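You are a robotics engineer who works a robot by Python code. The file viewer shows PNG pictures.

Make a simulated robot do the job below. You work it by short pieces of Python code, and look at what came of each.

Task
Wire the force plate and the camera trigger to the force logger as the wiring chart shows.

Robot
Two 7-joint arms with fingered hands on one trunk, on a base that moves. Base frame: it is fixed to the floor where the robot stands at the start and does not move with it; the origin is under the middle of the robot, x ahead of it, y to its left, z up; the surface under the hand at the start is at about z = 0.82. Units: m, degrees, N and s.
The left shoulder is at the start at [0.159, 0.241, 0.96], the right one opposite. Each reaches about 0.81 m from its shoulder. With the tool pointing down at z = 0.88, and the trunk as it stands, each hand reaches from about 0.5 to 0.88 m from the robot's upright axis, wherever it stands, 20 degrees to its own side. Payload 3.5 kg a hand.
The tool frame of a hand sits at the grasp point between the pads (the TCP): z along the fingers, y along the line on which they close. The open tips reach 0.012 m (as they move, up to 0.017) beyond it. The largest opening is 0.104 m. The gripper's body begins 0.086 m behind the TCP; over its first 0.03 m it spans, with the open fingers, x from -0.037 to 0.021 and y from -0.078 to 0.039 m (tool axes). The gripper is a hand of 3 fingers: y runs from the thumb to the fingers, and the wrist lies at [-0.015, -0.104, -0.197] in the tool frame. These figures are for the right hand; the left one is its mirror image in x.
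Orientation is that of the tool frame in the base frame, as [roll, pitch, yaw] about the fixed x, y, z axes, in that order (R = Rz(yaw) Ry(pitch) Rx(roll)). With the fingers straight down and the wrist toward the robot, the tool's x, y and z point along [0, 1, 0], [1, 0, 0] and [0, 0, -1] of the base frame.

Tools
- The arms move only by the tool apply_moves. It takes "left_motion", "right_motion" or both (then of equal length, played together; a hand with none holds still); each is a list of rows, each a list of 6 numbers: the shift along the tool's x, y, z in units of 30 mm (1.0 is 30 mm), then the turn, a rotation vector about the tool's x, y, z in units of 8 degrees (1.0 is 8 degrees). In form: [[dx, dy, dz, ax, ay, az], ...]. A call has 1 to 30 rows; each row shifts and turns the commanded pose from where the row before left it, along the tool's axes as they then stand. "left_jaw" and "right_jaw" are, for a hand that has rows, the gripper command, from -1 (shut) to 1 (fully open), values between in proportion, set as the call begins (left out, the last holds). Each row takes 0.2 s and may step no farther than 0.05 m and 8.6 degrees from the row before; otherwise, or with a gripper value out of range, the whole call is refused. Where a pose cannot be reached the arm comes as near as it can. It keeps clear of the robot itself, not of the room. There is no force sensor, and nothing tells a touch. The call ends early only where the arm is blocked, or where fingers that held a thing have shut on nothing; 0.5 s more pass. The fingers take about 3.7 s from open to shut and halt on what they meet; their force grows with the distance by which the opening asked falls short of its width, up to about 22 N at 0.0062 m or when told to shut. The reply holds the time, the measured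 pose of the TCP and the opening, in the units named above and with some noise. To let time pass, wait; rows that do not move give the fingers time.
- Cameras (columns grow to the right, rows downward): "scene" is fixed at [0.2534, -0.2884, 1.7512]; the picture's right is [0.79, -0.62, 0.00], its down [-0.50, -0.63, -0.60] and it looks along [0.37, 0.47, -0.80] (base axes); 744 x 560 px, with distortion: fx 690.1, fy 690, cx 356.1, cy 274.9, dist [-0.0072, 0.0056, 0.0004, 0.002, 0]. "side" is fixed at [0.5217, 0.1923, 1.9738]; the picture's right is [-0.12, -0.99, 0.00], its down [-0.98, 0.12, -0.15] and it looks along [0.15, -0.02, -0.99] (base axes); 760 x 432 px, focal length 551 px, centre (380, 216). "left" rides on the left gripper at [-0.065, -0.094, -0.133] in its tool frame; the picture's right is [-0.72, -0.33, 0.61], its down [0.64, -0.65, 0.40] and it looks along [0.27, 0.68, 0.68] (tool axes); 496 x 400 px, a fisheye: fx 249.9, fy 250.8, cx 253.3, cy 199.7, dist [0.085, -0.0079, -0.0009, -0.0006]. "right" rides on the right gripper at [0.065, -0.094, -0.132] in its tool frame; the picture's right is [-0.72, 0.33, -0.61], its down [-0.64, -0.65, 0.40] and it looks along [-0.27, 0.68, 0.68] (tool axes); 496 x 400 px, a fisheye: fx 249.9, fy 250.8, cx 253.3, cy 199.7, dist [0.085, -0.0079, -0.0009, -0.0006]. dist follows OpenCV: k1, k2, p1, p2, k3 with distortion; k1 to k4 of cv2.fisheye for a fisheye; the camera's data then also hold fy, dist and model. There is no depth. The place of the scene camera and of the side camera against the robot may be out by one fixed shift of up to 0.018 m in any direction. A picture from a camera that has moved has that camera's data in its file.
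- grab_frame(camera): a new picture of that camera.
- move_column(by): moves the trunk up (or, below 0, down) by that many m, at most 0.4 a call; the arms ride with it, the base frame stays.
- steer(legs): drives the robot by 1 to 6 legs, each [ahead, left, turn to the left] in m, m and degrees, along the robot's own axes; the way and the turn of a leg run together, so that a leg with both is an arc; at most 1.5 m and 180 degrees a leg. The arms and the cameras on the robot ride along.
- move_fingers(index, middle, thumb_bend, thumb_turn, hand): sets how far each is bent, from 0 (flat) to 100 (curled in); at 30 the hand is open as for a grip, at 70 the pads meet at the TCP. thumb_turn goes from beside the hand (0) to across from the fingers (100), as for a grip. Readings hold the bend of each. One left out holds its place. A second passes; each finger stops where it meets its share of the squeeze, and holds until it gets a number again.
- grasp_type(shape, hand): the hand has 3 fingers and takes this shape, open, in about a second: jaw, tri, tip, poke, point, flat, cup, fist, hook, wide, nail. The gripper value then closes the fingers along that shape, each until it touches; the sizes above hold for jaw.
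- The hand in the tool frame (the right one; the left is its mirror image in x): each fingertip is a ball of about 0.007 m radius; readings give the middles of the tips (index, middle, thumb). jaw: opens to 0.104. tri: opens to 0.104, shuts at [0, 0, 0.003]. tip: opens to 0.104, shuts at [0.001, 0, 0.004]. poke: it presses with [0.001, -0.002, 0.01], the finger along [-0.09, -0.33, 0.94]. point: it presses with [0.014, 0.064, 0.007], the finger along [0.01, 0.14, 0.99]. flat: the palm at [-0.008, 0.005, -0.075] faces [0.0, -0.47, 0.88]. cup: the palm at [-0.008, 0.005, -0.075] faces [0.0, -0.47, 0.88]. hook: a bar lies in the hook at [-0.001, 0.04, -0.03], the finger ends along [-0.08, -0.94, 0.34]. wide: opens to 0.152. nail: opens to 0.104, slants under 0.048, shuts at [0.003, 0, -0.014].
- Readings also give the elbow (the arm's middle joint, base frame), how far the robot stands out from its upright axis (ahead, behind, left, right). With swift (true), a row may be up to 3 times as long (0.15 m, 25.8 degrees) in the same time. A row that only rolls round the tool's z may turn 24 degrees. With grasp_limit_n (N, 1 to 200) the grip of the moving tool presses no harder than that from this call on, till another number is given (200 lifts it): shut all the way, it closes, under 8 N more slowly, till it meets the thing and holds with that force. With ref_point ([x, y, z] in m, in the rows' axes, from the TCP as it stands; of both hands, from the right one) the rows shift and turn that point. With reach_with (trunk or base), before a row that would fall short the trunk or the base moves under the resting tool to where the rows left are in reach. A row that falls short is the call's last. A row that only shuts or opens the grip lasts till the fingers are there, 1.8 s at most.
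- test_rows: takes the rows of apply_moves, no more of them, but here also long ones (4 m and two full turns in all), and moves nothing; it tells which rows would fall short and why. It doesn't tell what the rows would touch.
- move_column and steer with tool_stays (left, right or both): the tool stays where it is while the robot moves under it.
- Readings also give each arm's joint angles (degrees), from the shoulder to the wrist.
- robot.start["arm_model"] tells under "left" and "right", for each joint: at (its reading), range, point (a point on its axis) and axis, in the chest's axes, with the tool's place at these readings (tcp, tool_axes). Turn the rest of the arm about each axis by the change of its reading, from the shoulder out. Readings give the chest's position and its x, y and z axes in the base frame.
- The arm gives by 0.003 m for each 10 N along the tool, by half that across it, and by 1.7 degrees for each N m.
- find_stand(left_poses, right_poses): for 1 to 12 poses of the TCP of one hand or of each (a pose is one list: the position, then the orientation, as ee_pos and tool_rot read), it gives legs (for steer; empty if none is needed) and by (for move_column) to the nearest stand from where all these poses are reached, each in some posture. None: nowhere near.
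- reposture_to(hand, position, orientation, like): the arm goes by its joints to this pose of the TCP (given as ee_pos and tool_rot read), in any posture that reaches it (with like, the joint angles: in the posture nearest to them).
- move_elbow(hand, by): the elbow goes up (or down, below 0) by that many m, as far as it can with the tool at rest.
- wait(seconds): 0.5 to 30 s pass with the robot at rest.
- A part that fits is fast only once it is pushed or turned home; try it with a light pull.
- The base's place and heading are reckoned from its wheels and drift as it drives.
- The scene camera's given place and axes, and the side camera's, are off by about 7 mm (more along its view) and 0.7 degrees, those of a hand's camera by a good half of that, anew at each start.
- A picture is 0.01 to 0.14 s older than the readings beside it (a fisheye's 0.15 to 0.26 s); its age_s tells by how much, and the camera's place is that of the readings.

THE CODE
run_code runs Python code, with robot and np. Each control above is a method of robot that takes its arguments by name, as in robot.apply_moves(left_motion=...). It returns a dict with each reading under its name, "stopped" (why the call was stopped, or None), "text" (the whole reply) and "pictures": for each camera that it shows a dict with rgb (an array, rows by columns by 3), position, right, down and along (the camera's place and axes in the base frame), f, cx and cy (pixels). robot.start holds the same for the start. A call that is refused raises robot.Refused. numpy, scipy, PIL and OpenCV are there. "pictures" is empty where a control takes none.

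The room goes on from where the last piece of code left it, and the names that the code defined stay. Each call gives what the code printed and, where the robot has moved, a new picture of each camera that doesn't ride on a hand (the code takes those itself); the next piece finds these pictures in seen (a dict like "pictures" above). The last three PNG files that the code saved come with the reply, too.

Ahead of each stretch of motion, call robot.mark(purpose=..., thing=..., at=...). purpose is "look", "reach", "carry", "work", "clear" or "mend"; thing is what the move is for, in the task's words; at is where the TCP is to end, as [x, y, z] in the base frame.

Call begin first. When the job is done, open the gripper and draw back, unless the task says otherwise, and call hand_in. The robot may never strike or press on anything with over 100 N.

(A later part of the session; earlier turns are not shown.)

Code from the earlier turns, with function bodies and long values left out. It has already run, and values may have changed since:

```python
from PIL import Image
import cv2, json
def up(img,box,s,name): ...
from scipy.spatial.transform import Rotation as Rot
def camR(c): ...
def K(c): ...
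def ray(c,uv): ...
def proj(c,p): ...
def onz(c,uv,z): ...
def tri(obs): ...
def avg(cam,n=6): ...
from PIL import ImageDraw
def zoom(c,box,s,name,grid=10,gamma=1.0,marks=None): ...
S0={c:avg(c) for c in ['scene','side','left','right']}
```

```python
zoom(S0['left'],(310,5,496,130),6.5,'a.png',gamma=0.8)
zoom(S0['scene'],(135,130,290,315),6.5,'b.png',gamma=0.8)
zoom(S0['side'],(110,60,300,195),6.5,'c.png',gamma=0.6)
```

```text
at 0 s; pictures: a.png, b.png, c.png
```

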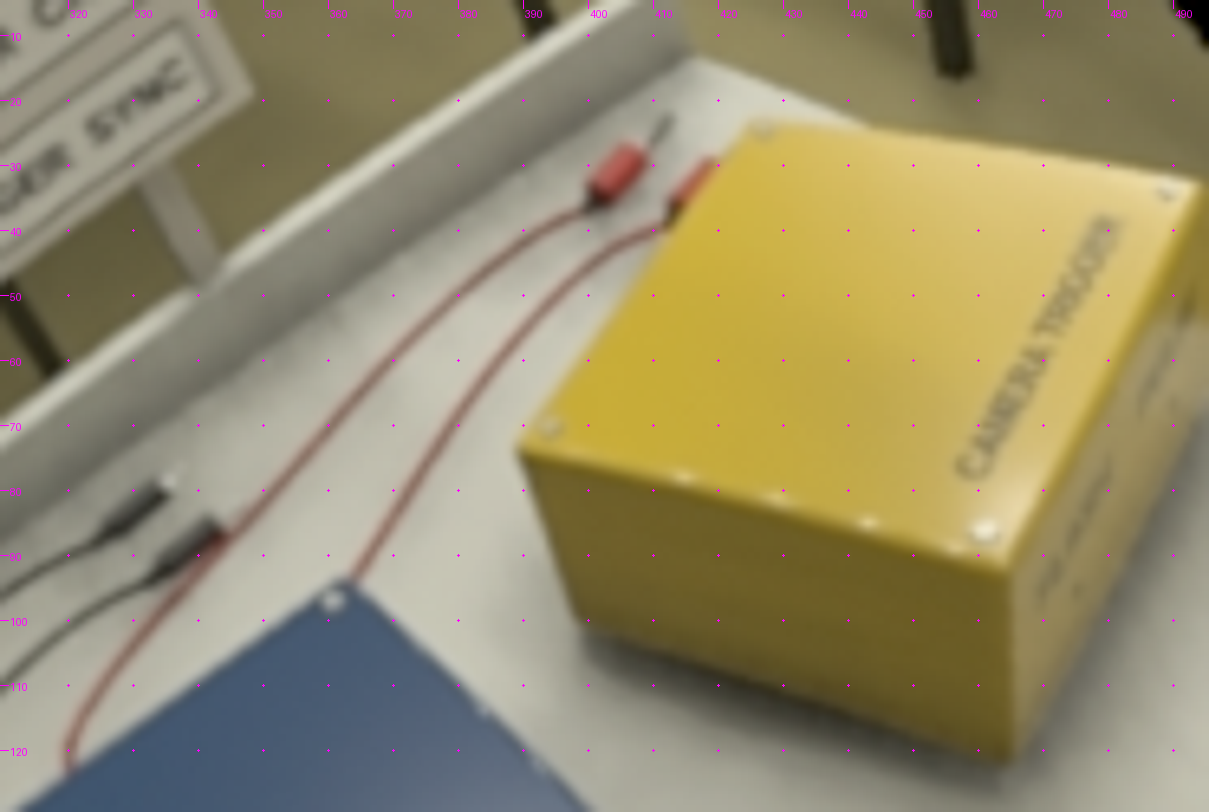

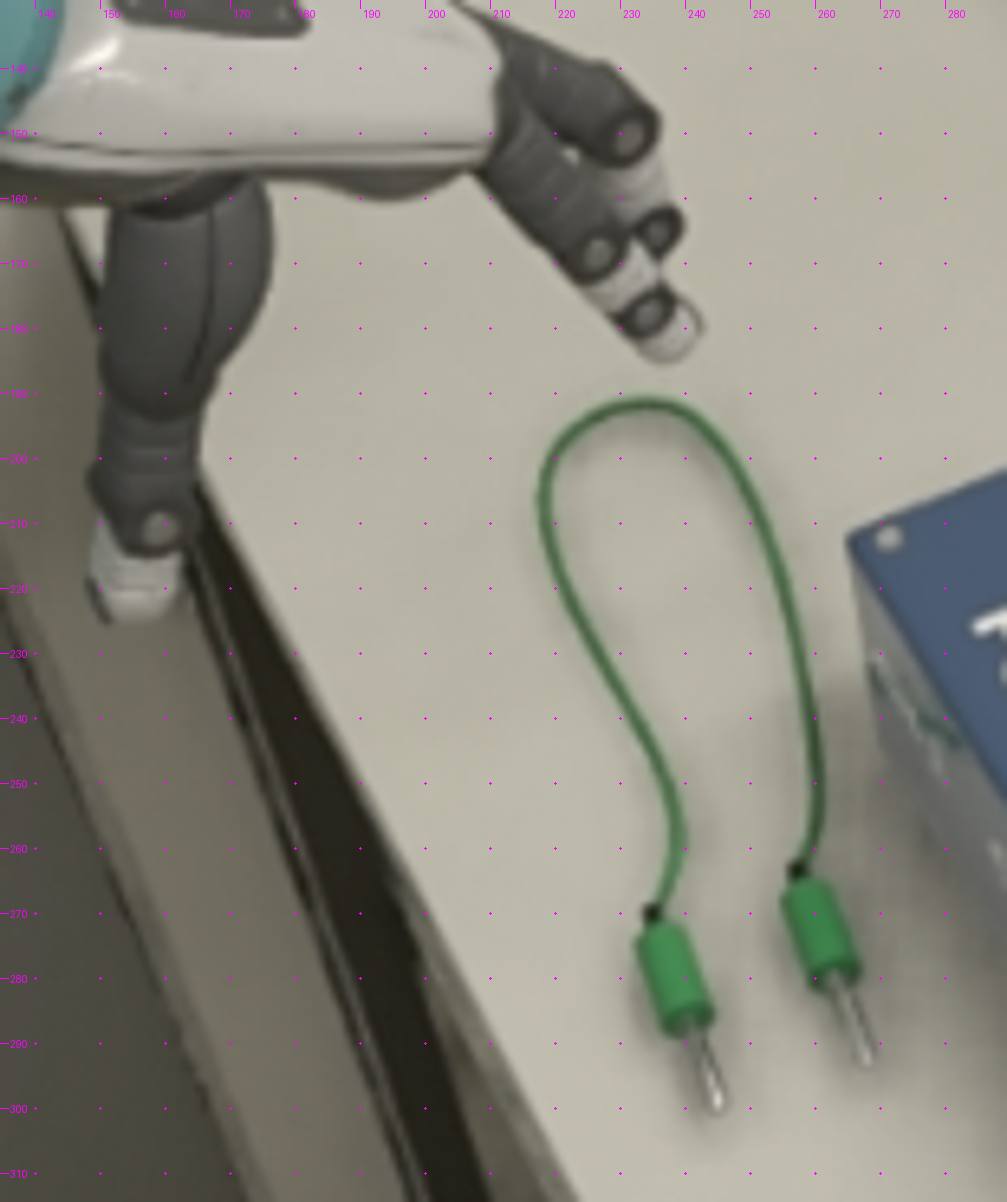

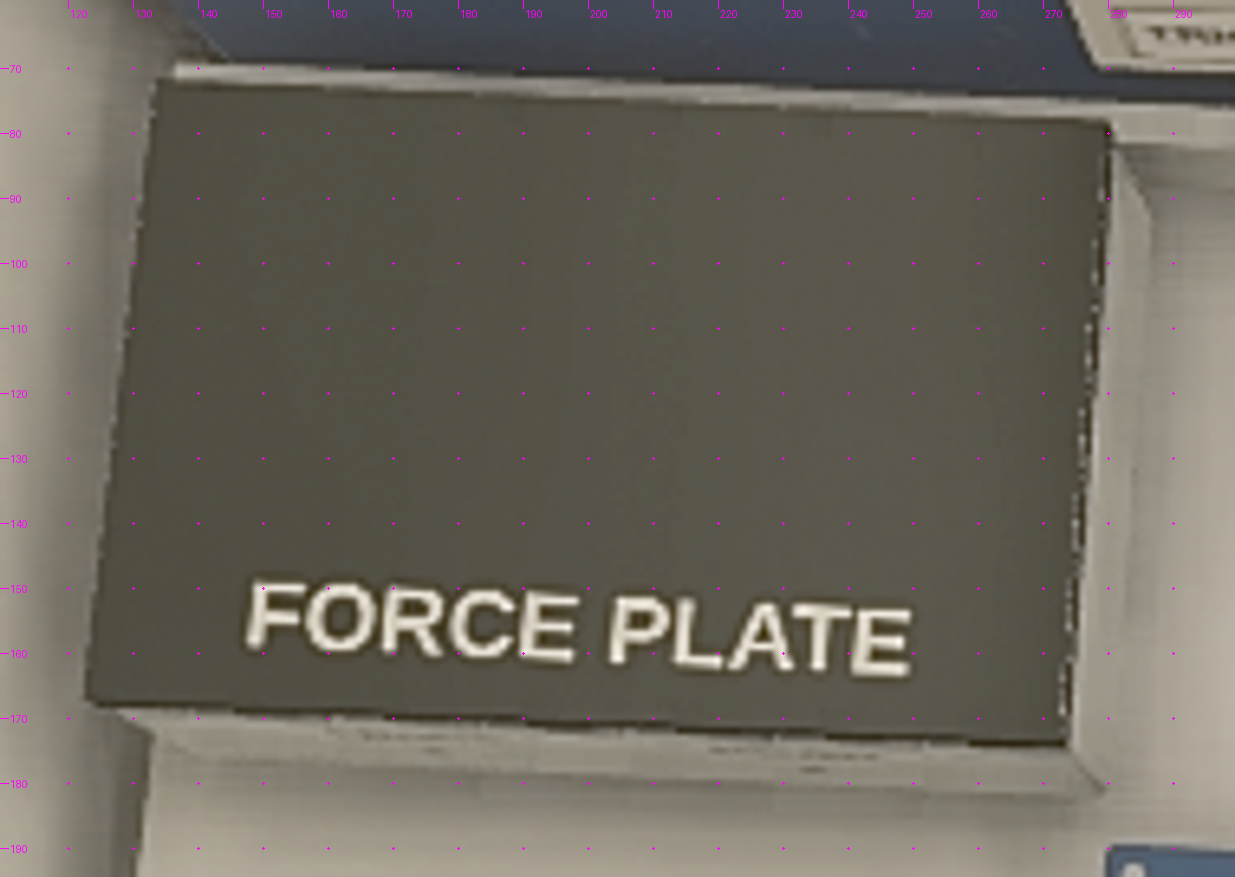

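```python
from scipy.optimize import least_squares
V={}  # view name -> (camera name, cam dict)
for c in S0: V[c+'0']=(c,S0[c])
OBS={}
OBS['side0']={'Lfl':(283.9,193.9),'Lfr':(416.8,200.0),'Lnl':(278.1,270.8),'Lnr':(413.9,277.0),
 'Tfl':(460.5,193.4),'Tfr':(530.9,167.8),'Tnl':(485.3,255.2),'Tnr':(556.5,228.6),
 'Pnl':(122.7,167.8),'Pnr':(274.0,173.8),'Pfr':(280.3,78.3),'Pfl':(133.3,71.8),
 'g1c':(305.8,298.1),'g1t':(326.8,302.0),'g2t':(322.8,321.2),
 'r1c':(528.8,120.0),'r1t':(548.2,115.3),'r2c':(534.3,137.0),'r2t':(553.4,132.6),
 'b1c':(416.0,113.2),'b2c':(417.6,131.3)}
OBS['scene0']={'Lfl':(352.0,179.6),'Lfr':(434.3,290.3),'Lnl':(271.3,212.2),'Lnr':(346.1,331.7),
 'Tfl':(476.6,332.7),'Tfr':(569.2,390.6),'Tnr':(520.8,462.4),
 'Pnr':(366.0,165.5),'Pnl':(291.8,69.5),
 'g1c':(260.8,272.8),'g1t':(268.3,293.5),'g2c':(238.4,279.8),'g2t':(245.3,300.7),
 'r1c':(628.7,383.7),'r1t':(654.6,402.2),'r2c':(614.5,400.8),'r2t':(640.4,419.8),
 'b1c':(532.8,269.3),'b2c':(514.8,280.3),'sP':(487.7,466.0),'sR':(341.7,154.3)}
OBS['left0']={'Lfl':(250.6,177.0),'Lfr':(360.8,96.8),'Lnl':(268.7,239.8),'Lnr':(411.6,148.7),
 'Tfl':(394.2,70.2),'Tfr':(427.0,24.5),'Tnl':(461.0,86.2),'Tnr':(488.6,34.0),
 'g1c':(322.8,264.7),'g1t':(345.8,256.3),'g2c':(327.9,286.3),'g2t':(352.0,278.9),'r1c':(404.6,31.2),'b1c':(330.8,83.2),'b2c':(339.2,88.7)}
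OBS['right0']={'Lfl':(61.2,27.6),'Lfr':(130.3,111.5),'Lnr':(55.2,147.2),
 'Tfl':(165.8,145.8),'Tfr':(232.0,185.8),'Tnl':(136.0,202.4),'Tnr':(217.3,243.4),
 'r1c':(244.0,178.2),'r2c':(240.2,188.8),'b1c':(182.7,107.7),'b2c':(173.0,113.8),'sP':(185.8,248.5),'sR':(52.2,19.8)}
OBS['side0']['sR']=(234.6,177.8); OBS['side0']['sF']=(176.2,174.9); OBS['scene0']['sF']=(312.8,116.3)
OFF={c:np.zeros(6) for c in ['scene','side','left','right']}
def corr(name,c,off=None):
    o=OFF[name] if off is None else off
    R=camR(c); U,_,Vt=np.linalg.svd(R); R=U@Vt
    R2=R@Rot.from_rotvec(o[3:]).as_matrix()
    d=dict(c); d['position']=c['position']+R@o[:3]; d['right'],d['down'],d['along']=R2.T
    return d
LM={}
EXTRA=[]
def bundle(verbose=True):
    cams=list(OFF)
    names=sorted({n for v in OBS for n in OBS[v]})
    names=[n for n in names if sum(n in OBS[v] for v in OBS)>=2]
    x0=[OFF[c] for c in cams]+[LM[n] if n in LM else tri([(V[v][1],OBS[v][n]) for v in OBS if n in OBS[v]])[0] for n in names]
    x0=np.concatenate(x0)
    def unpack(x): return {c:x[6*i:6*i+6] for i,c in enumerate(cams)},{n:x[24+3*i:27+3*i] for i,n in enumerate(names)}
    def res(x):
        off,lm=unpack(x); r=[]
        for v in OBS:
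            cn,c=V[v]; cc=corr(cn,c,off[cn]); ns=[n for n in OBS[v] if n in lm]
            if ns: r.append(((proj(cc,[lm[n] for n in ns]).reshape(-1,2)-np.array([OBS[v][n] for n in ns]))/0.4).ravel())
        for c in cams:
            sp,sr=(0.011,0.6) if c in('scene','side') else (0.003,0.35)
            r.append(off[c][:3]/sp); r.append(off[c][3:]/np.radians(sr))
        for g in (['Lfl','Lfr','Lnl','Lnr'],['Tfl','Tfr','Tnl','Tnr'],['g1c','g2c','r1c','r2c'],['Pnl','Pnr'],['sF','sR']):
            z=np.array([lm[n][2] for n in g if n in lm]); r.append((z-z.mean())/0.0003)
        for f in EXTRA: r.append(np.ravel(f(off,lm)))
        return np.concatenate(r)
    s=least_squares(res,x0,loss='soft_l1',f_scale=2,x_scale=0.001)
    off,lm=unpack(s.x); OFF.update(off); LM.update(lm)
    cov=np.linalg.inv(s.jac.T@s.jac); sd=np.sqrt(np.diag(cov))
    if verbose:
        for i,c in enumerate(cams): print(c,np.round(off[c][:3]*1000,1),np.round(np.degrees(off[c][3:]),2),'sd',np.round(sd[6*i:6*i+3]*1000,1),np.round(np.degrees(sd[6*i+3:6*i+6]),2))
        for i,n in enumerate(names):
            e={v:float(np.round(np.linalg.norm(proj(corr(*V[v]),lm[n])-OBS[v][n]),1)) for v in OBS if n in OBS[v]}
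            print(n,np.round(lm[n],4),np.round(sd[24+3*i:27+3*i]*1000,1),e)
bundle()
```

```text
scene [  4.3   0.2 -15.2] [-0.7  -0.52 -0.  ] sd [4.5 3.6 6.6] [0.18 0.21 0.19]
side [4.1 1.4 3.3] [-0.12 -0.21 -0.07] sd [5.1 5.9 7.1] [0.29 0.26 0.22]
left [ 2.6 -0.8  7.2] [ 0.04 -0.18  0.08] sd [2.6 2.5 4.2] [0.2  0.21 0.18]
right [ 0.1 -1.  -8.7] [ 0.09 -0.19  0.1 ] sd [2.4 2.5 4.2] [0.21 0.19 0.18]
Lfl [0.7429 0.3558 0.9094] [6.1 4.1 5.9] {'side0': 0.1, 'scene0': 0.1, 'left0': 0.1, 'right0': 0.2}
Lfr [0.7004 0.0987 0.9094] [5.6 2.6 5.9] {'side0': 0.1, 'scene0': 0.1, 'left0': 0.1, 'right0': 0.1}
Lnl [0.5944 0.3802 0.9094] [4.8 4.1 5.9] {'side0': 0.1, 'scene0': 0.1, 'left0': 0.0}
Lnr [0.5525 0.1227 0.9094] [4.3 2.5 5.9] {'side0': 0.1, 'scene0': 0.2, 'left0': 0.0, 'right0': 0.2}
Pnl [0.8347 0.67   0.9031] [7.4 7.4 6.4] {'side0': 0.2, 'scene0': 0.2}
Pnr [0.7865 0.3725 0.9031] [6.6 4.3 6.4] {'side0': 0.2, 'scene0': 0.2}
Tfl [0.7049 0.0099 0.8987] [5.7 2.8 6.1] {'side0': 0.2, 'scene0': 0.2, 'left0': 0.2, 'right0': 0.1}
Tfr [ 0.7403 -0.136   0.8987] [6.  3.7 6.1] {'side0': 0.1, 'scene0': 0.1, 'left0': 0.2, 'right0': 0.0}
Tnl [ 0.5786 -0.0212  0.8987] [4.6 2.7 6. ] {'side0': 0.1, 'left0': 0.2, 'right0': 0.1}
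Tnr [ 0.6141 -0.1668  0.8986] [4.9 3.8 6.1] {'side0': 0.1, 'scene0': 0.1, 'left0': 0.4, 'right0': 0.2}
b1c [0.9044 0.0686 0.824 ] [7.8 3.1 7. ] {'side0': 0.2, 'scene0': 0.1, 'left0': 0.2, 'right0': 0.3}
b2c [0.8635 0.0707 0.8246] [7.3 3.  7. ] {'side0': 0.1, 'scene0': 0.2, 'left0': 0.2, 'right0': 0.2}
g1c [0.5381 0.3435 0.8274] [4.5 3.9 6.9] {'side0': 0.0, 'scene0': 0.1, 'left0': 0.1}
g1t [0.5254 0.3019 0.8256] [4.4 3.5 7. ] {'side0': 0.1, 'scene0': 0.1, 'left0': 0.2}
g2c [0.5007 0.3548 0.8274] [4.2 4.  6.9] {'scene0': 0.1, 'left0': 0.1}
g2t [0.4879 0.3141 0.8243] [4.1 3.6 7.1] {'side0': 0.2, 'scene0': 0.2, 'left0': 0.1}
r1c [ 0.8591 -0.1696  0.8274] [7.4 4.2 6.9] {'side0': 0.2, 'scene0': 0.0, 'left0': 0.2, 'right0': 0.2}
r1t [ 0.8648 -0.2126  0.8275] [7.5 4.5 7.1] {'side0': 0.0, 'scene0': 0.0}
r2c [ 0.8205 -0.1749  0.8274] [7.  4.1 6.9] {'side0': 0.2, 'scene0': 0.1, 'right0': 0.2}
r2t [ 0.8257 -0.2175  0.828 ] [7.1 4.5 7.1] {'side0': 0.1, 'scene0': 0.1}
sF [0.8208 0.5836 0.8512] [7.2 6.5 6.9] {'side0': 0.3, 'scene0': 0.3}
sP [ 0.5952 -0.1355  0.8499] [4.9 3.5 7. ] {'scene0': 0.2, 'right0': 0.3}
sR [0.801  0.4636 0.8512] [6.9 5.3 6.9] {'side0': 0.1, 'scene0': 0.2, 'right0': 0.1}
at 0 s; pictures: none, as the robot has not moved
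```

```python
AM=robot.start['arm_model']
def fk(side,q):
    m=AM[side]; R=np.eye(3); t=np.zeros(3); pts=[]
    for i in range(7):
        a=np.array(m['axis'][i]);a=a/np.linalg.norm(a);p=np.array(m['point'][i])
        pts.append(R@p+t)
        Ri=Rot.from_rotvec(a*np.radians(q[i]-m['at'][i])).as_matrix()
        t=t+R@(p-Ri@p); R=R@Ri
    return R@np.array(m['tcp'])+t, R@np.array(m['tool_axes']).T, np.array(pts)
CH_R=np.array(robot.start['chest axes']).T; CH_p=np.array(robot.start['chest position'])
for s in ['left','right']:
    p,R,pts=fk(s,robot.start[s+'_joint angles']); print(s,CH_R@p+CH_p,np.round(CH_R@R,2)); print(np.round(pts@CH_R.T+CH_p,3))
def Rz(a): return Rot.from_euler('z',a,degrees=True).as_matrix()
def Ry(a): return Rot.from_euler('y',a,degrees=True).as_matrix()
def Rx(a): return Rot.from_euler('x',a,degrees=True).as_matrix()
R0=np.array([[0,1,0],[1,0,0],[0,0,-1.]]).T
def toolR(pin_yaw,tilt=15,roll=0):
    # pin along -tool x (tilted); tilt leans hand toward cable; roll>0 leans hand toward thumb side
    return Rz(pin_yaw+90)@R0@Rx(-roll)@Ry(-tilt)
def rpy(R): return Rot.from_matrix(R).as_euler('xyz',degrees=True)
def Rof(e): return Rot.from_euler('xyz',e,degrees=True).as_matrix()
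print(np.round(toolR(0,15,0),2),np.round(toolR(-90,0,15),2))
sd=corr('side',S0['side']); sc=corr('scene',S0['scene'])
for n,uv,z in [('table nl',(116,331),.819),('table nr',(570,352),.819),('table fr',(569,100),.819),('rim top r',(574,94),.87),('base front',(462,381),.3),('base front',(462,381),.2),('door frame',(212,338),0),('door',(208,430),0),('handle',(60,415),1.0)]:
    print(n,np.round(onz(sd,uv,z),3))
print('chart TL',tri([(sd,(257,18)),(sc,(485,21))]))
print('chart TR',tri([(sd,(512,28)),(sc,(677,191))]))
print('chart BR',tri([(sd,(487,79)),(sc,(626,284))]))
print('chart BL',tri([(sd,(277,70)),(sc,(467,117))]))
print('rim',tri([(sd,(575,88.5)),(sc,(712,404))]))
def L(pts): 
    P_=np.array([onz(sd,p,.821) for p in pts]); return np.linalg.norm(np.diff(P_,axis=0),axis=1).sum()
print('green',L([(294,296),(285,288),(260,279),(235,273),(220,273),(212,277),(210,286),(214,294),(225,299),(250,302),(275,304),(286,309),(291,315)]))
print('red',L([(518,122),(508,119),(495,118),(470,123),(440,130),(400,140),(382,148),(375,160),(380,171),(395,174),(415,168),(445,154),(475,142),(500,135),(515,136),(523,140)]))
print('black',L([(405,114),(390,108),(360,105),(330,107),(313,114),(307,125),(313,135),(330,138),(355,133),(380,127),(395,127),(406,132)]))
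```

```text
left [0.45324142 0.30931137 1.10235478] [[-0.  1. -0.]
 [ 1.  0. -0.]
 [-0. -0. -1.]]
[[0.159 0.173 0.959]
 [0.159 0.24  0.959]
 [0.19  0.319 0.991]
 [0.273 0.49  1.087]
 [0.305 0.451 1.166]
 [0.349 0.324 1.3  ]
 [0.382 0.324 1.256]]
right [ 0.49343822 -0.11984563  1.11424051] [[-0.  1. -0.]
 [ 1.  0. -0.]
 [-0. -0. -1.]]
[[ 0.159 -0.174  0.959]
 [ 0.159 -0.241  0.959]
 [ 0.221 -0.283  1.01 ]
 [ 0.368 -0.358  1.145]
 [ 0.388 -0.294  1.21 ]
 [ 0.389 -0.135  1.312]
 [ 0.422 -0.135  1.268]]
[[-0.97  0.    0.26]
 [ 0.    1.   -0.  ]
 [-0.26  0.   -0.97]] [[ 0.    0.97  0.26]
 [ 1.    0.    0.  ]
 [ 0.    0.26 -0.97]]
table nl [0.517 0.738 0.819]
table nr [ 0.368 -0.179  0.819]
table fr [ 0.896 -0.266  0.819]
rim top r [ 0.891 -0.259  0.87 ]
base front [ 0.254 -0.017  0.3  ]
base front [ 0.238 -0.029  0.2  ]
door frame [0.452 0.796 0.   ]
door [0.146 0.832 0.   ]
handle [0.389 0.753 1.   ]
chart TL (array([1.00014866, 0.34088709, 1.11488273]), [array([-0.2,  0.4]), array([ 0.4, -0.1])])
chart TR (array([ 0.92967533, -0.0741383 ,  1.12103999]), [array([-0.3,  0.4]), array([ 0.6, -0.2])])
chart BR (array([ 0.92779637, -0.07225345,  0.91721438]), [array([ 0.3, -0.4]), array([-0.7,  0.1])])
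chart BL (array([0.99629293, 0.34471098, 0.91710942]), [array([ 0.2, -0.4]), array([-0.4,  0.1])])
rim (array([ 0.90687361, -0.26728833,  0.85786792]), [array([-0.1,  0.2]), array([ 0.3, -0. ])])
green 0.3922077764582089
red 0.6883497415015698
black 0.4663062521482279
at 0 s; pictures: none, as the robot has not moved
```

```python
def chest_at(b):
    R=Rz(b[2]); return R@CH_p+np.array([b[0],b[1],0]), R@CH_R
def ik(side,p,R,ch,q0=None,n=4):
    cp,cR=ch; pc=cR.T@(np.array(p)-cp); Rc=cR.T@R
    rg=np.array(AM[side]['range']); mid=rg.mean(1); half=(rg[:,1]-rg[:,0])/2
    best=None; rs=np.random.RandomState(0)
    for k in range(n):
        q=np.clip(np.array(q0 if q0 is not None else AM[side]['at']),rg[:,0]+1,rg[:,1]-1) if k==0 else mid+half*rs.uniform(-.7,.7,7)
        def f(q):
            a,b,_=fk(side,q); return np.r_[(a-pc)*1000,Rot.from_matrix(b@Rc.T).as_rotvec()*200,0.3*((q-mid)/half)**3]
        s=least_squares(f,q,bounds=(rg[:,0],rg[:,1]),max_nfev=40)
        e=np.linalg.norm(s.fun[:6])
        if best is None or e<best[0]-0.5: best=(e,s.x)
        if e<0.5: break
    e,q=best; pts=fk(side,q)[2]@cR.T+cp
    return round(e,1),np.round(q).astype(int),np.round(pts[3],2)
nL=np.array([0.987,-0.1606,0]); tL=np.array([-0.1606,-0.987,0]); nT=np.array([0.9715,0.237,0])
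Lmid=(LM['Lnl']+LM['Lnr'])/2-0.008*nL
lf=corr('left',S0['left'])
def onplane(c,uv,p0,n):
    d=ray(c,uv); return c['position']+d*((p0-c['position'])@n)/(d@n)
for n,uv in [('ch2',(333.5,228)),('ch3',(370.3,206.5)),('lab1',(294.5,244.5)),('lab2',(329.5,223.5)),('lab3',(367,200.7)),('labS',(405,176.5))]:
    p=onplane(lf,uv,Lmid,nL); print(n,np.round(p,4),round((p-Lmid)@tL,4))
SK={'REAR':(LM['sR'],-9.24),'FRONT':(LM['sF'],-9.24),'PULSE':(LM['sP'],13.7)}
for n,t in [('CH1',-0.1),('CH3',0.0335),('SYNC',0.1)]:
    p=Lmid+t*tL; p[2]=0.853; SK[n]=(p,-9.24)
def dirv(a): return np.array([np.cos(np.radians(a)),np.sin(np.radians(a)),0])
poses={}
for n,(p,a) in SK.items():
    poses[n]=(p-0.02*dirv(a),toolR(a,18)); poses[n+'pre']=(p-0.07*dirv(a),toolR(a,18))
for n,a in [('g1',-107),('g2',-107),('r1',-83),('r2',-83),('b1',-94),('b2',-94)]:
    poses[n]=(LM[n+'c'],toolR(a,18))
for side,b,ns in [('left',(0.03,0,0),['g1','g2','REAR','CH1','CH1pre']),('left',(0.11,0.02,0),['g1','g2','REAR','FRONT','CH1','CH1pre','r1','r2']),('right',(0.11,0.04,0),['r1','r2','b2','CH3','CH3pre','SYNCpre','PULSE','PULSEpre','CH1']),('right',(0.14,0.28,15),list(poses))]:
    print(side,b)
    for n in ns: print('  ',n,*ik(side,*poses[n],chest_at(b),n=2))
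```

```text
ch2 [0.5715 0.2893 0.8467] -0.037
ch3 [0.56   0.2187 0.8445] 0.0345
lab1 [0.5828 0.3586 0.866 ] -0.1072
lab2 [0.5713 0.2879 0.8678] -0.0356
lab3 [0.5599 0.2181 0.8674] 0.0351
labS [0.5486 0.1487 0.8669] 0.1054
left (0.03, 0, 0)
   g1 0.0 [ 79  94 -48 119 106 -57  13] [0.2  0.54 0.98]
   g2 0.0 [ 93 102 -63 124 111 -56   9] [0.16 0.54 0.98]
   REAR 0.0 [116  45 -80  63  47 -90 100] [0.42 0.43 0.98]
   CH1 0.0 [ 138   66 -101  131   69 -113  143] [0.33 0.5  1.02]
   CH1pre 0.0 [ 144   73 -104  141   73 -115  146] [0.29 0.52 1.01]
left (0.11, 0.02, 0)
   g1 0.0 [ 98 109 -66 136 109 -54  15] [0.2  0.55 0.99]
   g2 0.0 [107 117 -73 139 113 -56   9] [0.16 0.54 0.98]
   REAR 0.0 [ 111   58  -73   92   48 -103  110] [0.45 0.5  0.96]
   FRONT 0.0 [114  61 -76  71  49 -87  92] [0.44 0.51 0.97]
   CH1 12.7 [ 152   66 -110  144   83 -115  156] [0.39 0.53 1.04]
   CH1pre 42.6 [ 165   69 -118  144   93 -115  153] [0.36 0.53 1.06]
   r1 20.9 [118 -23 -90  29  67 -57  72] [0.53 0.12 0.98]
   r2 5.7 [119 -23 -90  35  66 -63  78] [0.53 0.12 0.99]
right (0.11, 0.04, 0)
   r1 0.0 [114  29 -81  77  53 -81  35] [ 0.55 -0.32  0.97]
   r2 0.0 [115  35 -82  90  54 -85  41] [ 0.53 -0.35  0.97]
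   b2 9.1 [119 -23 -90  21  56 -79  44] [ 0.53 -0.06  0.99]
   CH3 0.0 [126  -6 -83 105  70 -69  31] [ 0.56 -0.14  1.03]
   CH3pre 0.0 [130 -10 -83 109  70 -70  41] [ 0.55 -0.12  1.05]
   SYNCpre 0.0 [129   0 -82 125  70 -73  45] [ 0.56 -0.17  1.05]
   PULSE 0.0 [ 99  67 -55 129 113 -72 -47] [ 0.41 -0.47  0.94]
   PULSEpre 0.0 [ 92  75 -46 139 116 -71 -45] [ 0.37 -0.49  0.94]
   CH1 26.2 [131 -23 -90  77  77 -53  23] [ 0.52 -0.06  1.04]
right (0.14, 0.28, 15)
   REAR 0.0 [115  17 -77  85  73 -67  -2] [0.66 0.11 0.98]
   REARpre 0.0 [116  17 -78  95  70 -70   8] [0.66 0.11 0.98]
   FRONT 0.0 [119 -11 -79  42  79 -61 -17] [0.61 0.25 0.99]
   FRONTpre 0.0 [120  -8 -83  58  76 -62  -2] [0.62 0.23 1.  ]
   PULSE 0.0 [ 106  124  -72  104  137  -96 -108] [ 0.29 -0.21  0.98]
   PULSEpre 0.0 [ 122  130  -76  107  133 -106 -104] [ 0.26 -0.2   0.94]
   CH1 0.0 [124  32 -77 143  73 -80  43] [0.65 0.02 1.02]
   CH1pre 10.2 [150  24 -93 144  79 -63  59] [0.6  0.05 1.13]
   CH3 54.7 [152  63 -99 144 107 -63  11] [ 0.55 -0.13  1.06]
   CH3pre 78.0 [144  50 -82 144 110 -73  26] [ 0.59 -0.07  1.07]
   SYNC 64.8 [ 170   87 -115  144  120  -71  -13] [ 0.47 -0.19  0.99]
   SYNCpre 94.9 [ 170   80 -109  144  128  -73   -7] [ 0.48 -0.18  1.02]
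   g1 0.0 [ 148   -3 -101  118  108 -104  138] [0.58 0.2  1.13]
   g2 0.0 [ 152   -9  -99  117  114 -101  142] [0.56 0.22 1.14]
   r1 0.0 [ 98  86 -63  88  67 -68   6] [ 0.48 -0.19  0.96]
   r2 0.0 [ 97  94 -64  97  69 -66   9] [ 0.44 -0.2   0.97]
   b1 0.0 [117  53 -86  90  53 -88  47] [ 0.61 -0.08  0.98]
   b2 0.0 [120  58 -89 101  55 -92  54] [ 0.59 -0.1   0.98]
at 0 s; pictures: none, as the robot has not moved
```

```python
import time
for n,t in [('CH1',-0.106),('CH3',0.0353),('SYNC',0.106)]:
    p=Lmid+t*tL; p[2]=0.848; SK[n]=(p,-9.24)
for n,(p,a) in SK.items():
    poses[n]=(p-0.02*dirv(a),toolR(a,18)); poses[n+'pre']=(p-0.065*dirv(a),toolR(a,18))
jobs=[('left','g1'),('left','REAR'),('left','g2'),('left','CH1pre'),('left','r2'),('left','r1'),('left','FRONT'),('right','g2'),('right','CH1'),('right','CH1pre'),('right','r2'),('right','CH3pre'),('right','b2'),('right','SYNCpre'),('right','PULSEpre')]
t0=time.time(); warm={}
print([j[0][0]+':'+j[1] for j in jobs])
for b in [(0,0,0),(0.05,0,0),(0.05,0,-10),(0.1,0,-10),(0.1,0.05,0),(0.1,0.1,0),(0.1,0.15,0),(0.1,0.1,-10),(0.12,0.15,-10),(0.12,0.2,-10),(0.08,0,10),(0.08,0.05,10),(0.1,-0.05,10),(0.1,-0.05,20),(0.1,-0.1,20)]:
    out=[]
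    for j in jobs:
        e,q,el=ik(j[0],*poses[j[1]],chest_at(b),q0=warm.get(j),n=1)
        if e<1 and j not in warm: warm[j]=q
        out.append(int(e))
    print(b,out)
print(time.time()-t0)
def PL(n): return list(map(float,np.r_[poses[n][0],rpy(poses[n][1])]))
print(robot.find_stand(left_poses=[PL(n) for n in ['g1','g2','REAR','CH1','CH1pre']])['text'])
print(robot.find_stand(left_poses=[PL(n) for n in ['r2','FRONT']],right_poses=[PL(n) for n in ['r2','CH3','b2','SYNCpre','PULSEpre']])['text'])
print(robot.find_stand(left_poses=[PL(n) for n in ['g1','g2','REAR','CH1','CH1pre','r2','FRONT']],right_poses=[PL(n) for n in ['r2','CH3','b2','SYNCpre','PULSEpre']])['text'])
```

```text
['l:g1', 'l:REAR', 'l:g2', 'l:CH1pre', 'l:r2', 'l:r1', 'l:FRONT', 'r:g2', 'r:CH1', 'r:CH1pre', 'r:r2', 'r:CH3pre', 'r:b2', 'r:SYNCpre', 'r:PULSEpre']
(0, 0, 0) [0, 0, 0, 0, 54, 77, 21, 166, 66, 66, 0, 0, 87, 0, 0]
(0.05, 0, 0) [0, 0, 0, 1, 24, 44, 0, 168, 60, 64, 0, 0, 57, 0, 0]
(0.05, 0, -10) [0, 0, 0, 20, 0, 6, 0, 215, 118, 120, 0, 14, 102, 0, 0]
(0.1, 0, -10) [0, 0, 0, 48, 0, 0, 0, 217, 114, 120, 0, 16, 77, 0, 0]
(0.1, 0.05, 0) [0, 0, 0, 34, 27, 42, 0, 139, 23, 31, 0, 0, 10, 0, 0]
(0.1, 0.1, 0) [1, 0, 18, 28, 58, 71, 0, 106, 0, 0, 0, 0, 0, 0, 0]
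(0.1, 0.15, 0) [13, 0, 33, 30, 91, 103, 0, 74, 0, 0, 0, 0, 0, 0, 0]
(0.1, 0.1, -10) [10, 0, 23, 56, 8, 23, 0, 148, 37, 43, 0, 0, 31, 0, 0]
(0.12, 0.15, -10) [40, 0, 57, 63, 30, 42, 0, 117, 1, 8, 0, 0, 2, 0, 0]
(0.12, 0.2, -10) [53, 0, 74, 63, 63, 74, 0, 84, 0, 0, 0, 0, 0, 0, 0]
(0.08, 0, 10) [0, 0, 0, 0, 60, 77, 0, 123, 6, 14, 0, 0, 5, 0, 0]
(0.08, 0.05, 10) [0, 0, 0, 0, 91, 107, 0, 91, 0, 0, 0, 0, 0, 0, 0]
(0.1, -0.05, 10) [0, 0, 0, 1, 22, 39, 0, 159, 42, 51, 0, 0, 15, 0, 4]
(0.1, -0.05, 20) [0, 0, 0, 0, 78, 95, 18, 110, 0, 0, 0, 0, 0, 0, 23]
(0.1, -0.1, 20) [0, 0, 0, 0, 49, 68, 35, 142, 24, 33, 0, 0, 3, 0, 25]
8.305318832397461
legs: [[0.075, -0.075, 0.0]]
by: 0.0
legs: None
by: None
legs: None
by: None
at 0 s; pictures: scene, side
```

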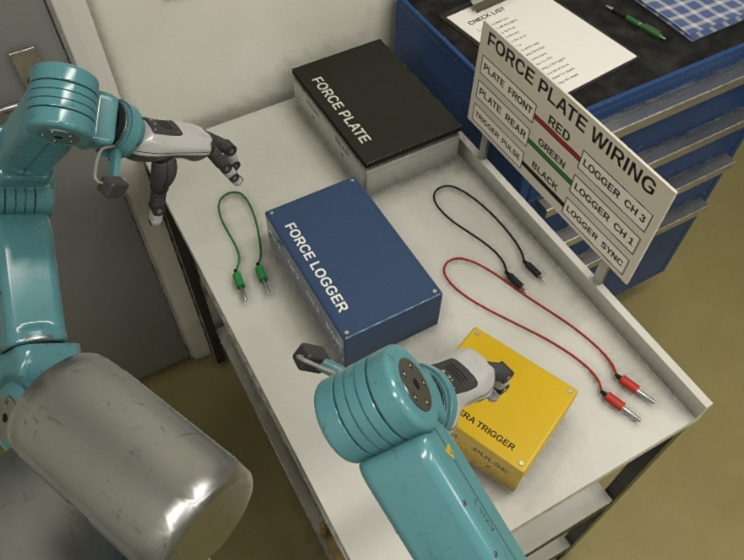

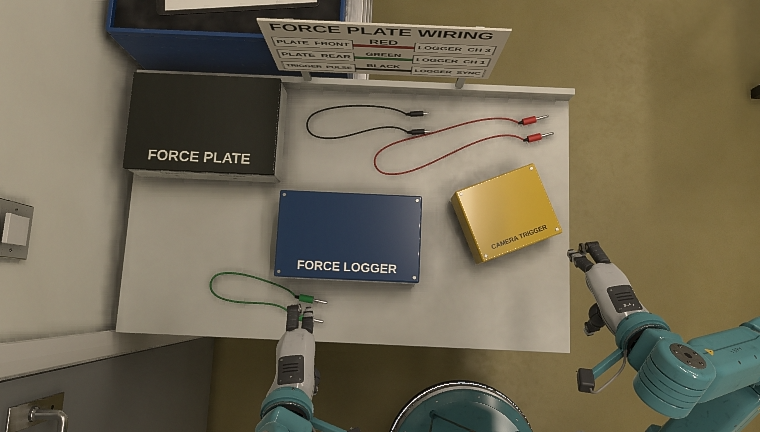

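```python
from scipy.spatial.transform import Slerp
LAST=dict(robot.start)
CMD={s:(np.array(robot.start[s+'_ee_pos']),Rof(robot.start[s+'_tool_rot'])) for s in ['left','right']}
def meas(s,r=None):
    r=r or LAST; return np.array(r[s+'_ee_pos']),Rof(r[s+'_tool_rot'])
def path(start,wps,step=0.03,astep=7.0,smooth=True,n=None,ease=True):
    # smooth path (Chaikin corners) from start through waypoints; returns list of poses
    ps=[start]+list(wps)
    def mix(a,b,t): return (a[0]*(1-t)+b[0]*t, a[1]@Rot.from_rotvec(Rot.from_matrix(a[1].T@b[1]).as_rotvec()*t).as_matrix())
    if smooth:
        for it in range(3):
            if len(ps)<3: break
            q=[ps[0]]
            for i in range(len(ps)-1):
                if i>0: q.append(mix(ps[i],ps[i+1],.25))
                if i<len(ps)-2: q.append(mix(ps[i],ps[i+1],.75))
            ps=q+[ps[-1]]
    c=[0]
    for a,b in zip(ps,ps[1:]):
        c.append(c[-1]+max(np.linalg.norm(b[0]-a[0])/step,np.degrees(Rot.from_matrix(a[1].T@b[1]).magnitude())/astep,1e-9))
    c=np.array(c); T=c[-1]
    if n is None: n=int(np.ceil(T+ (1.0 if ease and T>2 else 0)))
    w=np.ones(n)
    if ease and n>3: w[0]=w[-1]=0.5
    u=np.cumsum(w)/w.sum()*T; out=[]
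    for x in u:
        i=min(np.searchsorted(c,x-1e-12)-1,len(ps)-2); i=max(i,0)
        out.append(mix(ps[i],ps[i+1],min(1,(x-c[i])/(c[i+1]-c[i]))))
    return out
def rows(start,pl):
    out=[];p,R=start
    for q,S in pl:
        out.append([float(v) for v in np.r_[R.T@(q-p)/0.03,np.degrees(Rot.from_matrix(R.T@S).as_rotvec())/8]]); p,R=q,S
    return out
def show(s):
    p,R=meas(s); cp,cR=CMD[s]
    print(s,'pos',p,'err mm',np.round((p-cp)*1000,1),'rot err',np.round(np.degrees(Rot.from_matrix(R@cR.T).as_rotvec()),2),'gap',LAST[s+'_finger_gap'],'bend',LAST[s+'_bend'],'tips',LAST[s+'_fingertips'],'q',LAST[s+'_joint angles'],'elb',LAST[s+'_elbow'],'chest',LAST['chest position'],'t',LAST['clock'])
def run(s,pl,jaw=None,**kw):
    rw=rows(CMD[s],pl)
    for i in range(0,len(rw),30):
        a={s+'_motion':rw[i:i+30]}
        if jaw is not None and i==0: a[s+'_jaw']=jaw
        r=robot.apply_moves(**a,**kw); LAST.update(r)
        if r['stopped']:
            print('STOPPED',r['stopped']); CMD[s]=pl[min(i+29,len(pl)-1)]; show(s); CMD[s]=meas(s); return r
    CMD[s]=pl[-1]; show(s); return r
def go(s,wps,jaw=None,step=0.03,astep=7.0,n=None,smooth=True,**kw):
    return run(s,path(CMD[s],wps,step,astep,smooth,n),jaw,**kw)
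def test(s,wps,step=0.06,astep=14):
    rw=rows(CMD[s],path(CMD[s],wps,step,astep,smooth=False,ease=False))
    if len(rw)>30: rw=rows(CMD[s],wps)
    print(len(rw),robot.test_rows(**{s+'_motion':rw})['text'])
def jawv(g): return 2*g/0.104-1
Z=np.array([0,0,1.])
def up_(P,h): return (P[0]+h*Z,P[1])
w=[poses['g1'],up_(poses['g1'],.1),up_(poses['REARpre'],.08),poses['REARpre'],poses['REAR']]
print(robot.test_rows(left_motion=rows(CMD['left'],w))['text'])
w+= [up_(poses['REAR'],.1),up_(poses['g2'],.1),poses['g2'],up_(poses['g2'],.04),poses['CH1pre'],poses['CH1']]
print(robot.test_rows(left_motion=rows(CMD['left'],w))['text'])
p,R=meas('left')
for n,uv,x in [('iPIP',(226.5,168.5),-.014),('iDIP',(234,177.5),-.013),('mPIP',(231.5,149.5),.007),('mDIP',(236,164.5),.005),('itip',(236.5,180.7),-.006),('ttip',(155,219.5),0),('tIP',(159,210.7),-.008),('knuckle',(211.5,139),.0),('mPIPout',(236,147),.015)]:
    print(n,np.round(R.T@(onplane(sc,uv,p+R[:,0]*x,R[:,0])-p),4))
tips=np.array(LAST['left_fingertips'])@R.T+p
zoom(S0['left'],(150,130,350,370),5,'a.png',marks=proj(lf,tips),gamma=.7)
p,R=meas('right');tips=np.array(LAST['right_fingertips'])@R.T+p
zoom(S0['right'],(150,130,350,370),5,'b.png',marks=proj(corr('right',S0['right']),tips),gamma=.7)
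zoom(S0['side'],(555,230,650,345),9,'c.png',marks=proj(sd,tips),gamma=.7)
```

```text
every row is in reach
left fingertips at the last pose, as now bent (base frame): [[0.799, 0.524, 0.849], [0.783, 0.527, 0.843], [0.774, 0.409, 0.849]]
every row is in reach
left fingertips at the last pose, as now bent (base frame): [[0.58, 0.418, 0.846], [0.565, 0.421, 0.84], [0.555, 0.303, 0.845]]
iPIP [-0.014   0.0473 -0.0336]
iDIP [-0.013   0.0552 -0.0115]
mPIP [ 0.007   0.0685 -0.038 ]
mDIP [ 0.005   0.0696 -0.012 ]
itip [-0.006   0.0608  0.0038]
ttip [-0.     -0.0566  0.0029]
tIP [-0.008  -0.0501 -0.0164]
knuckle [-0.      0.0424 -0.0763]
mPIPout [ 0.015   0.079  -0.0302]
at 0 s; pictures: scene, side, a.png, b.png, c.png
```

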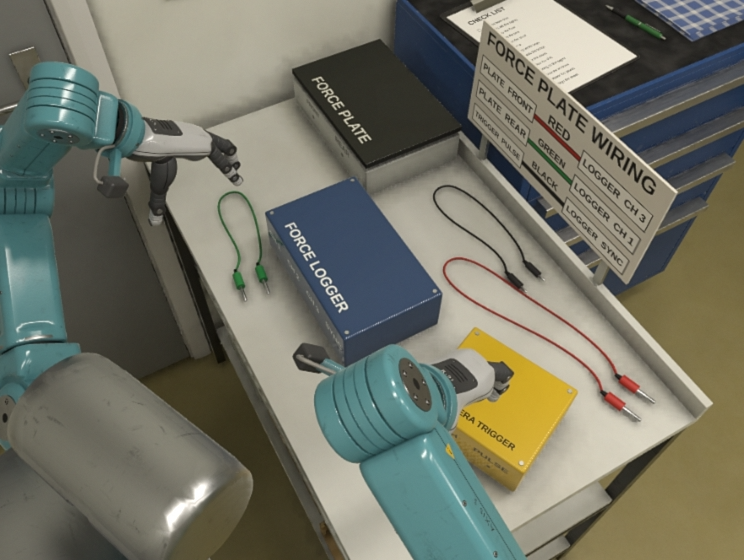

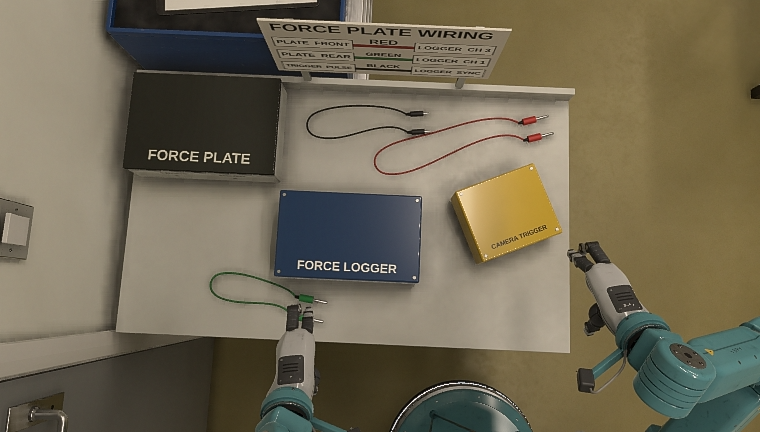

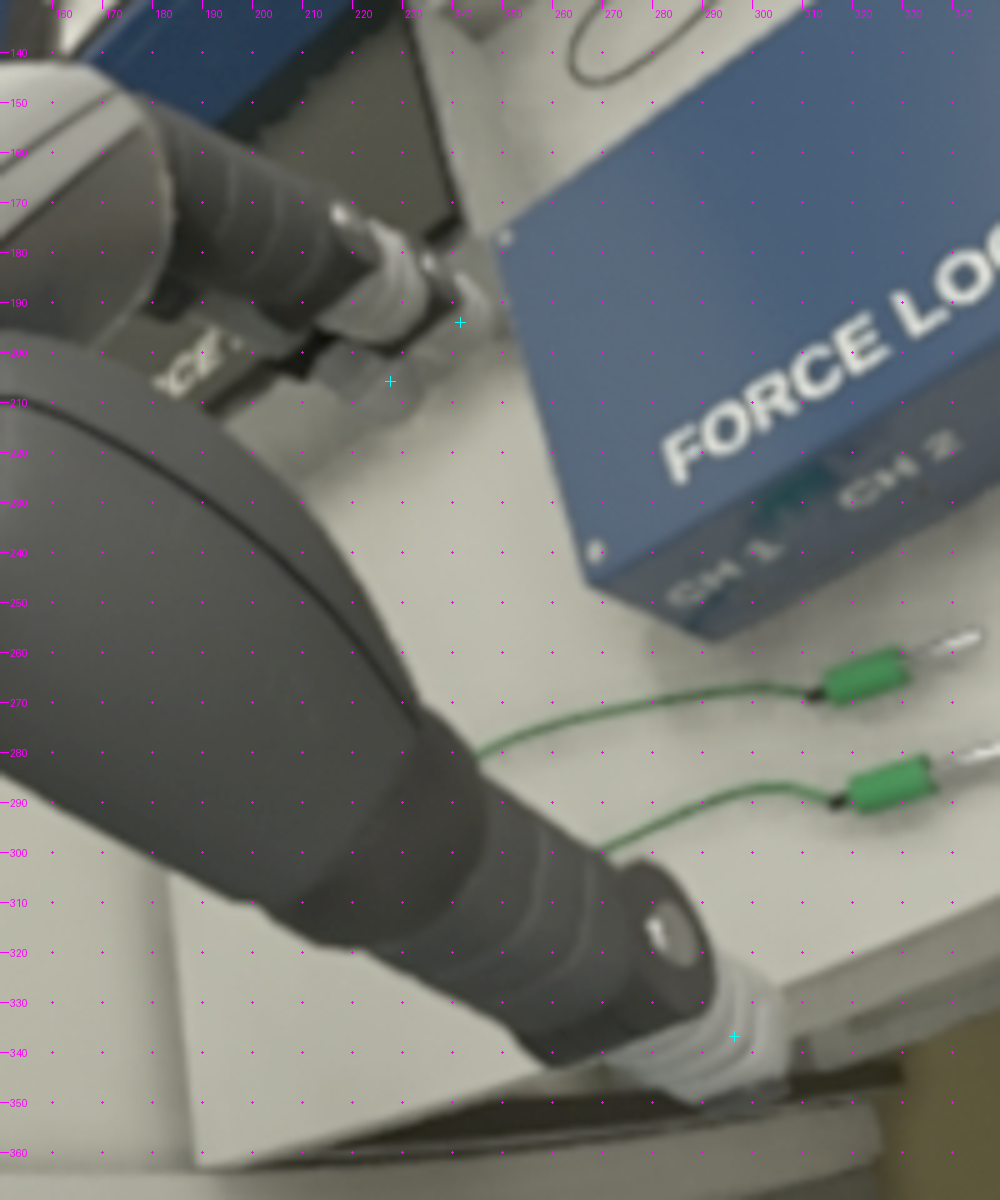

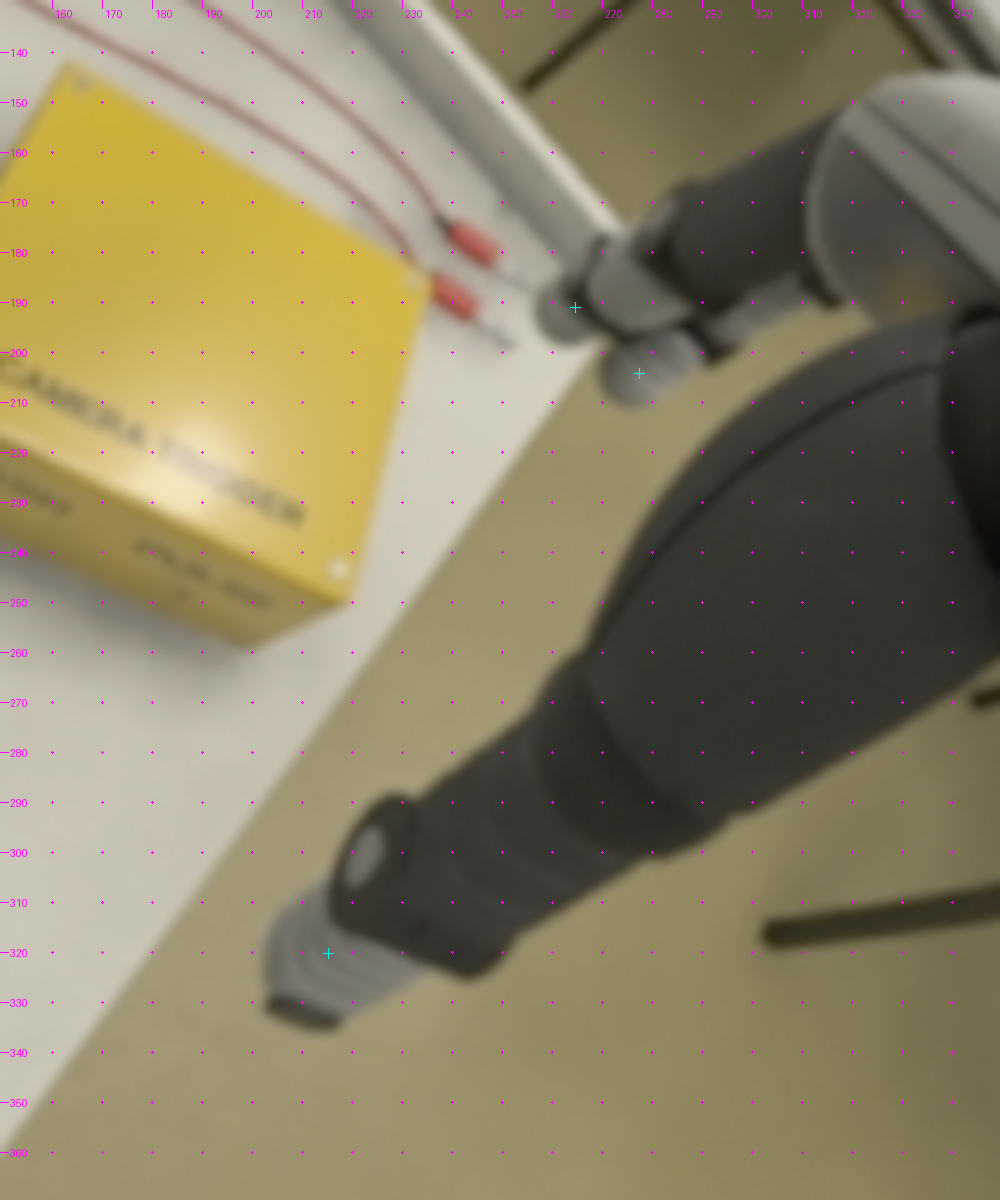

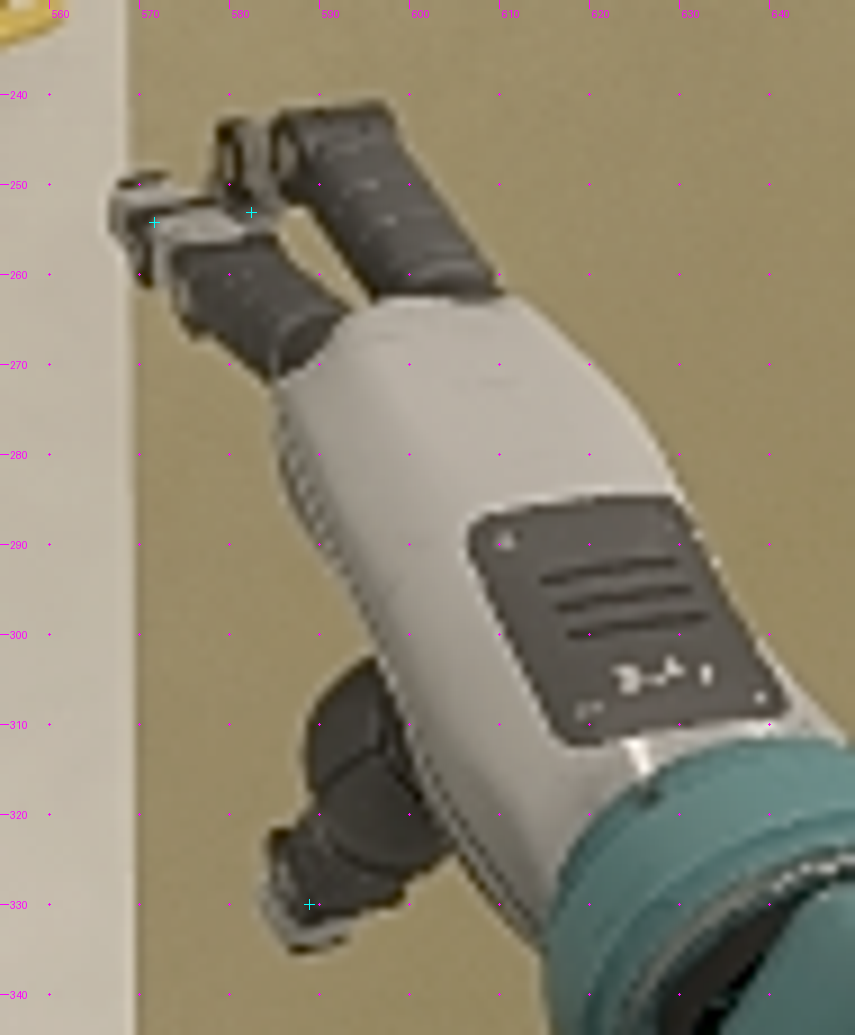

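```python
yaw_g1=-107
hp=LM['g1c']-0.015*nL; hp[2]=0.932
robot.mark(purpose='reach',thing='green lead, first plug',at=[float(v) for v in LM['g1c']])
go('left',[(hp,toolR(yaw_g1,10,18))],jaw=jawv(0.030),n=12)
def snap(tag,cams,n=8):
    for c in cams: V[c+tag]=(c,avg(c,n))
snap('1',['left','side','scene'])
fr=[robot.grab_frame(camera='left') for i in range(6)]
print(fr[0].keys()); print(np.array([np.r_[f['pictures']['left']['position'],f['pictures']['left']['along']] for f in fr]))
def C(v): return corr(*V[v])
def tipsW(s):
    p,R=meas(s); return np.array(LAST[s+'_fingertips'])@R.T+p
zoom(C('left1'),(0,0,496,400),2.5,'a.png',grid=50,gamma=.7,marks=proj(C('left1'),list(LM.values())))
zoom(C('side1'),(250,250,350,370),9,'b.png',gamma=.7,marks=proj(C('side1'),tipsW('left')))
zoom(C('scene1'),(140,130,300,320),6,'c.png',gamma=.7,marks=proj(C('scene1'),tipsW('left')))
```

```text
left pos [0.5236 0.347  0.9306] err mm [ 0.3  1.  -1.4] rot err [0.25 0.08 0.09] gap 0.0291 bend [58.0, 59.0, 59.0, 100.0] tips [[-0.0062, 0.0215, 0.0044], [0.0119, 0.0221, 0.0034], [0.0004, -0.0227, 0.0026]] q [127.7, 95.8, -77.7, 123.3, 100.6, -57.6, 15.5] elb [0.1543, 0.5415, 0.9634] chest [0.1406, -0.0008, 0.9672] t 2.8
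dict_keys(['stopped', 'text', 'taken', 'pictures'])
[[ 0.3865  0.3469  1.0372  0.8753 -0.1124 -0.4704]
 [ 0.3865  0.3469  1.0372  0.8753 -0.1124 -0.4704]
 [ 0.3865  0.3469  1.0372  0.8753 -0.1124 -0.4704]
 [ 0.3865  0.3469  1.0372  0.8753 -0.1124 -0.4704]
 [ 0.3865  0.3469  1.0372  0.8753 -0.1124 -0.4704]
 [ 0.3865  0.3469  1.0372  0.8753 -0.1124 -0.4704]]
at 3 s; pictures: scene, side, a.png, b.png, c.png
```

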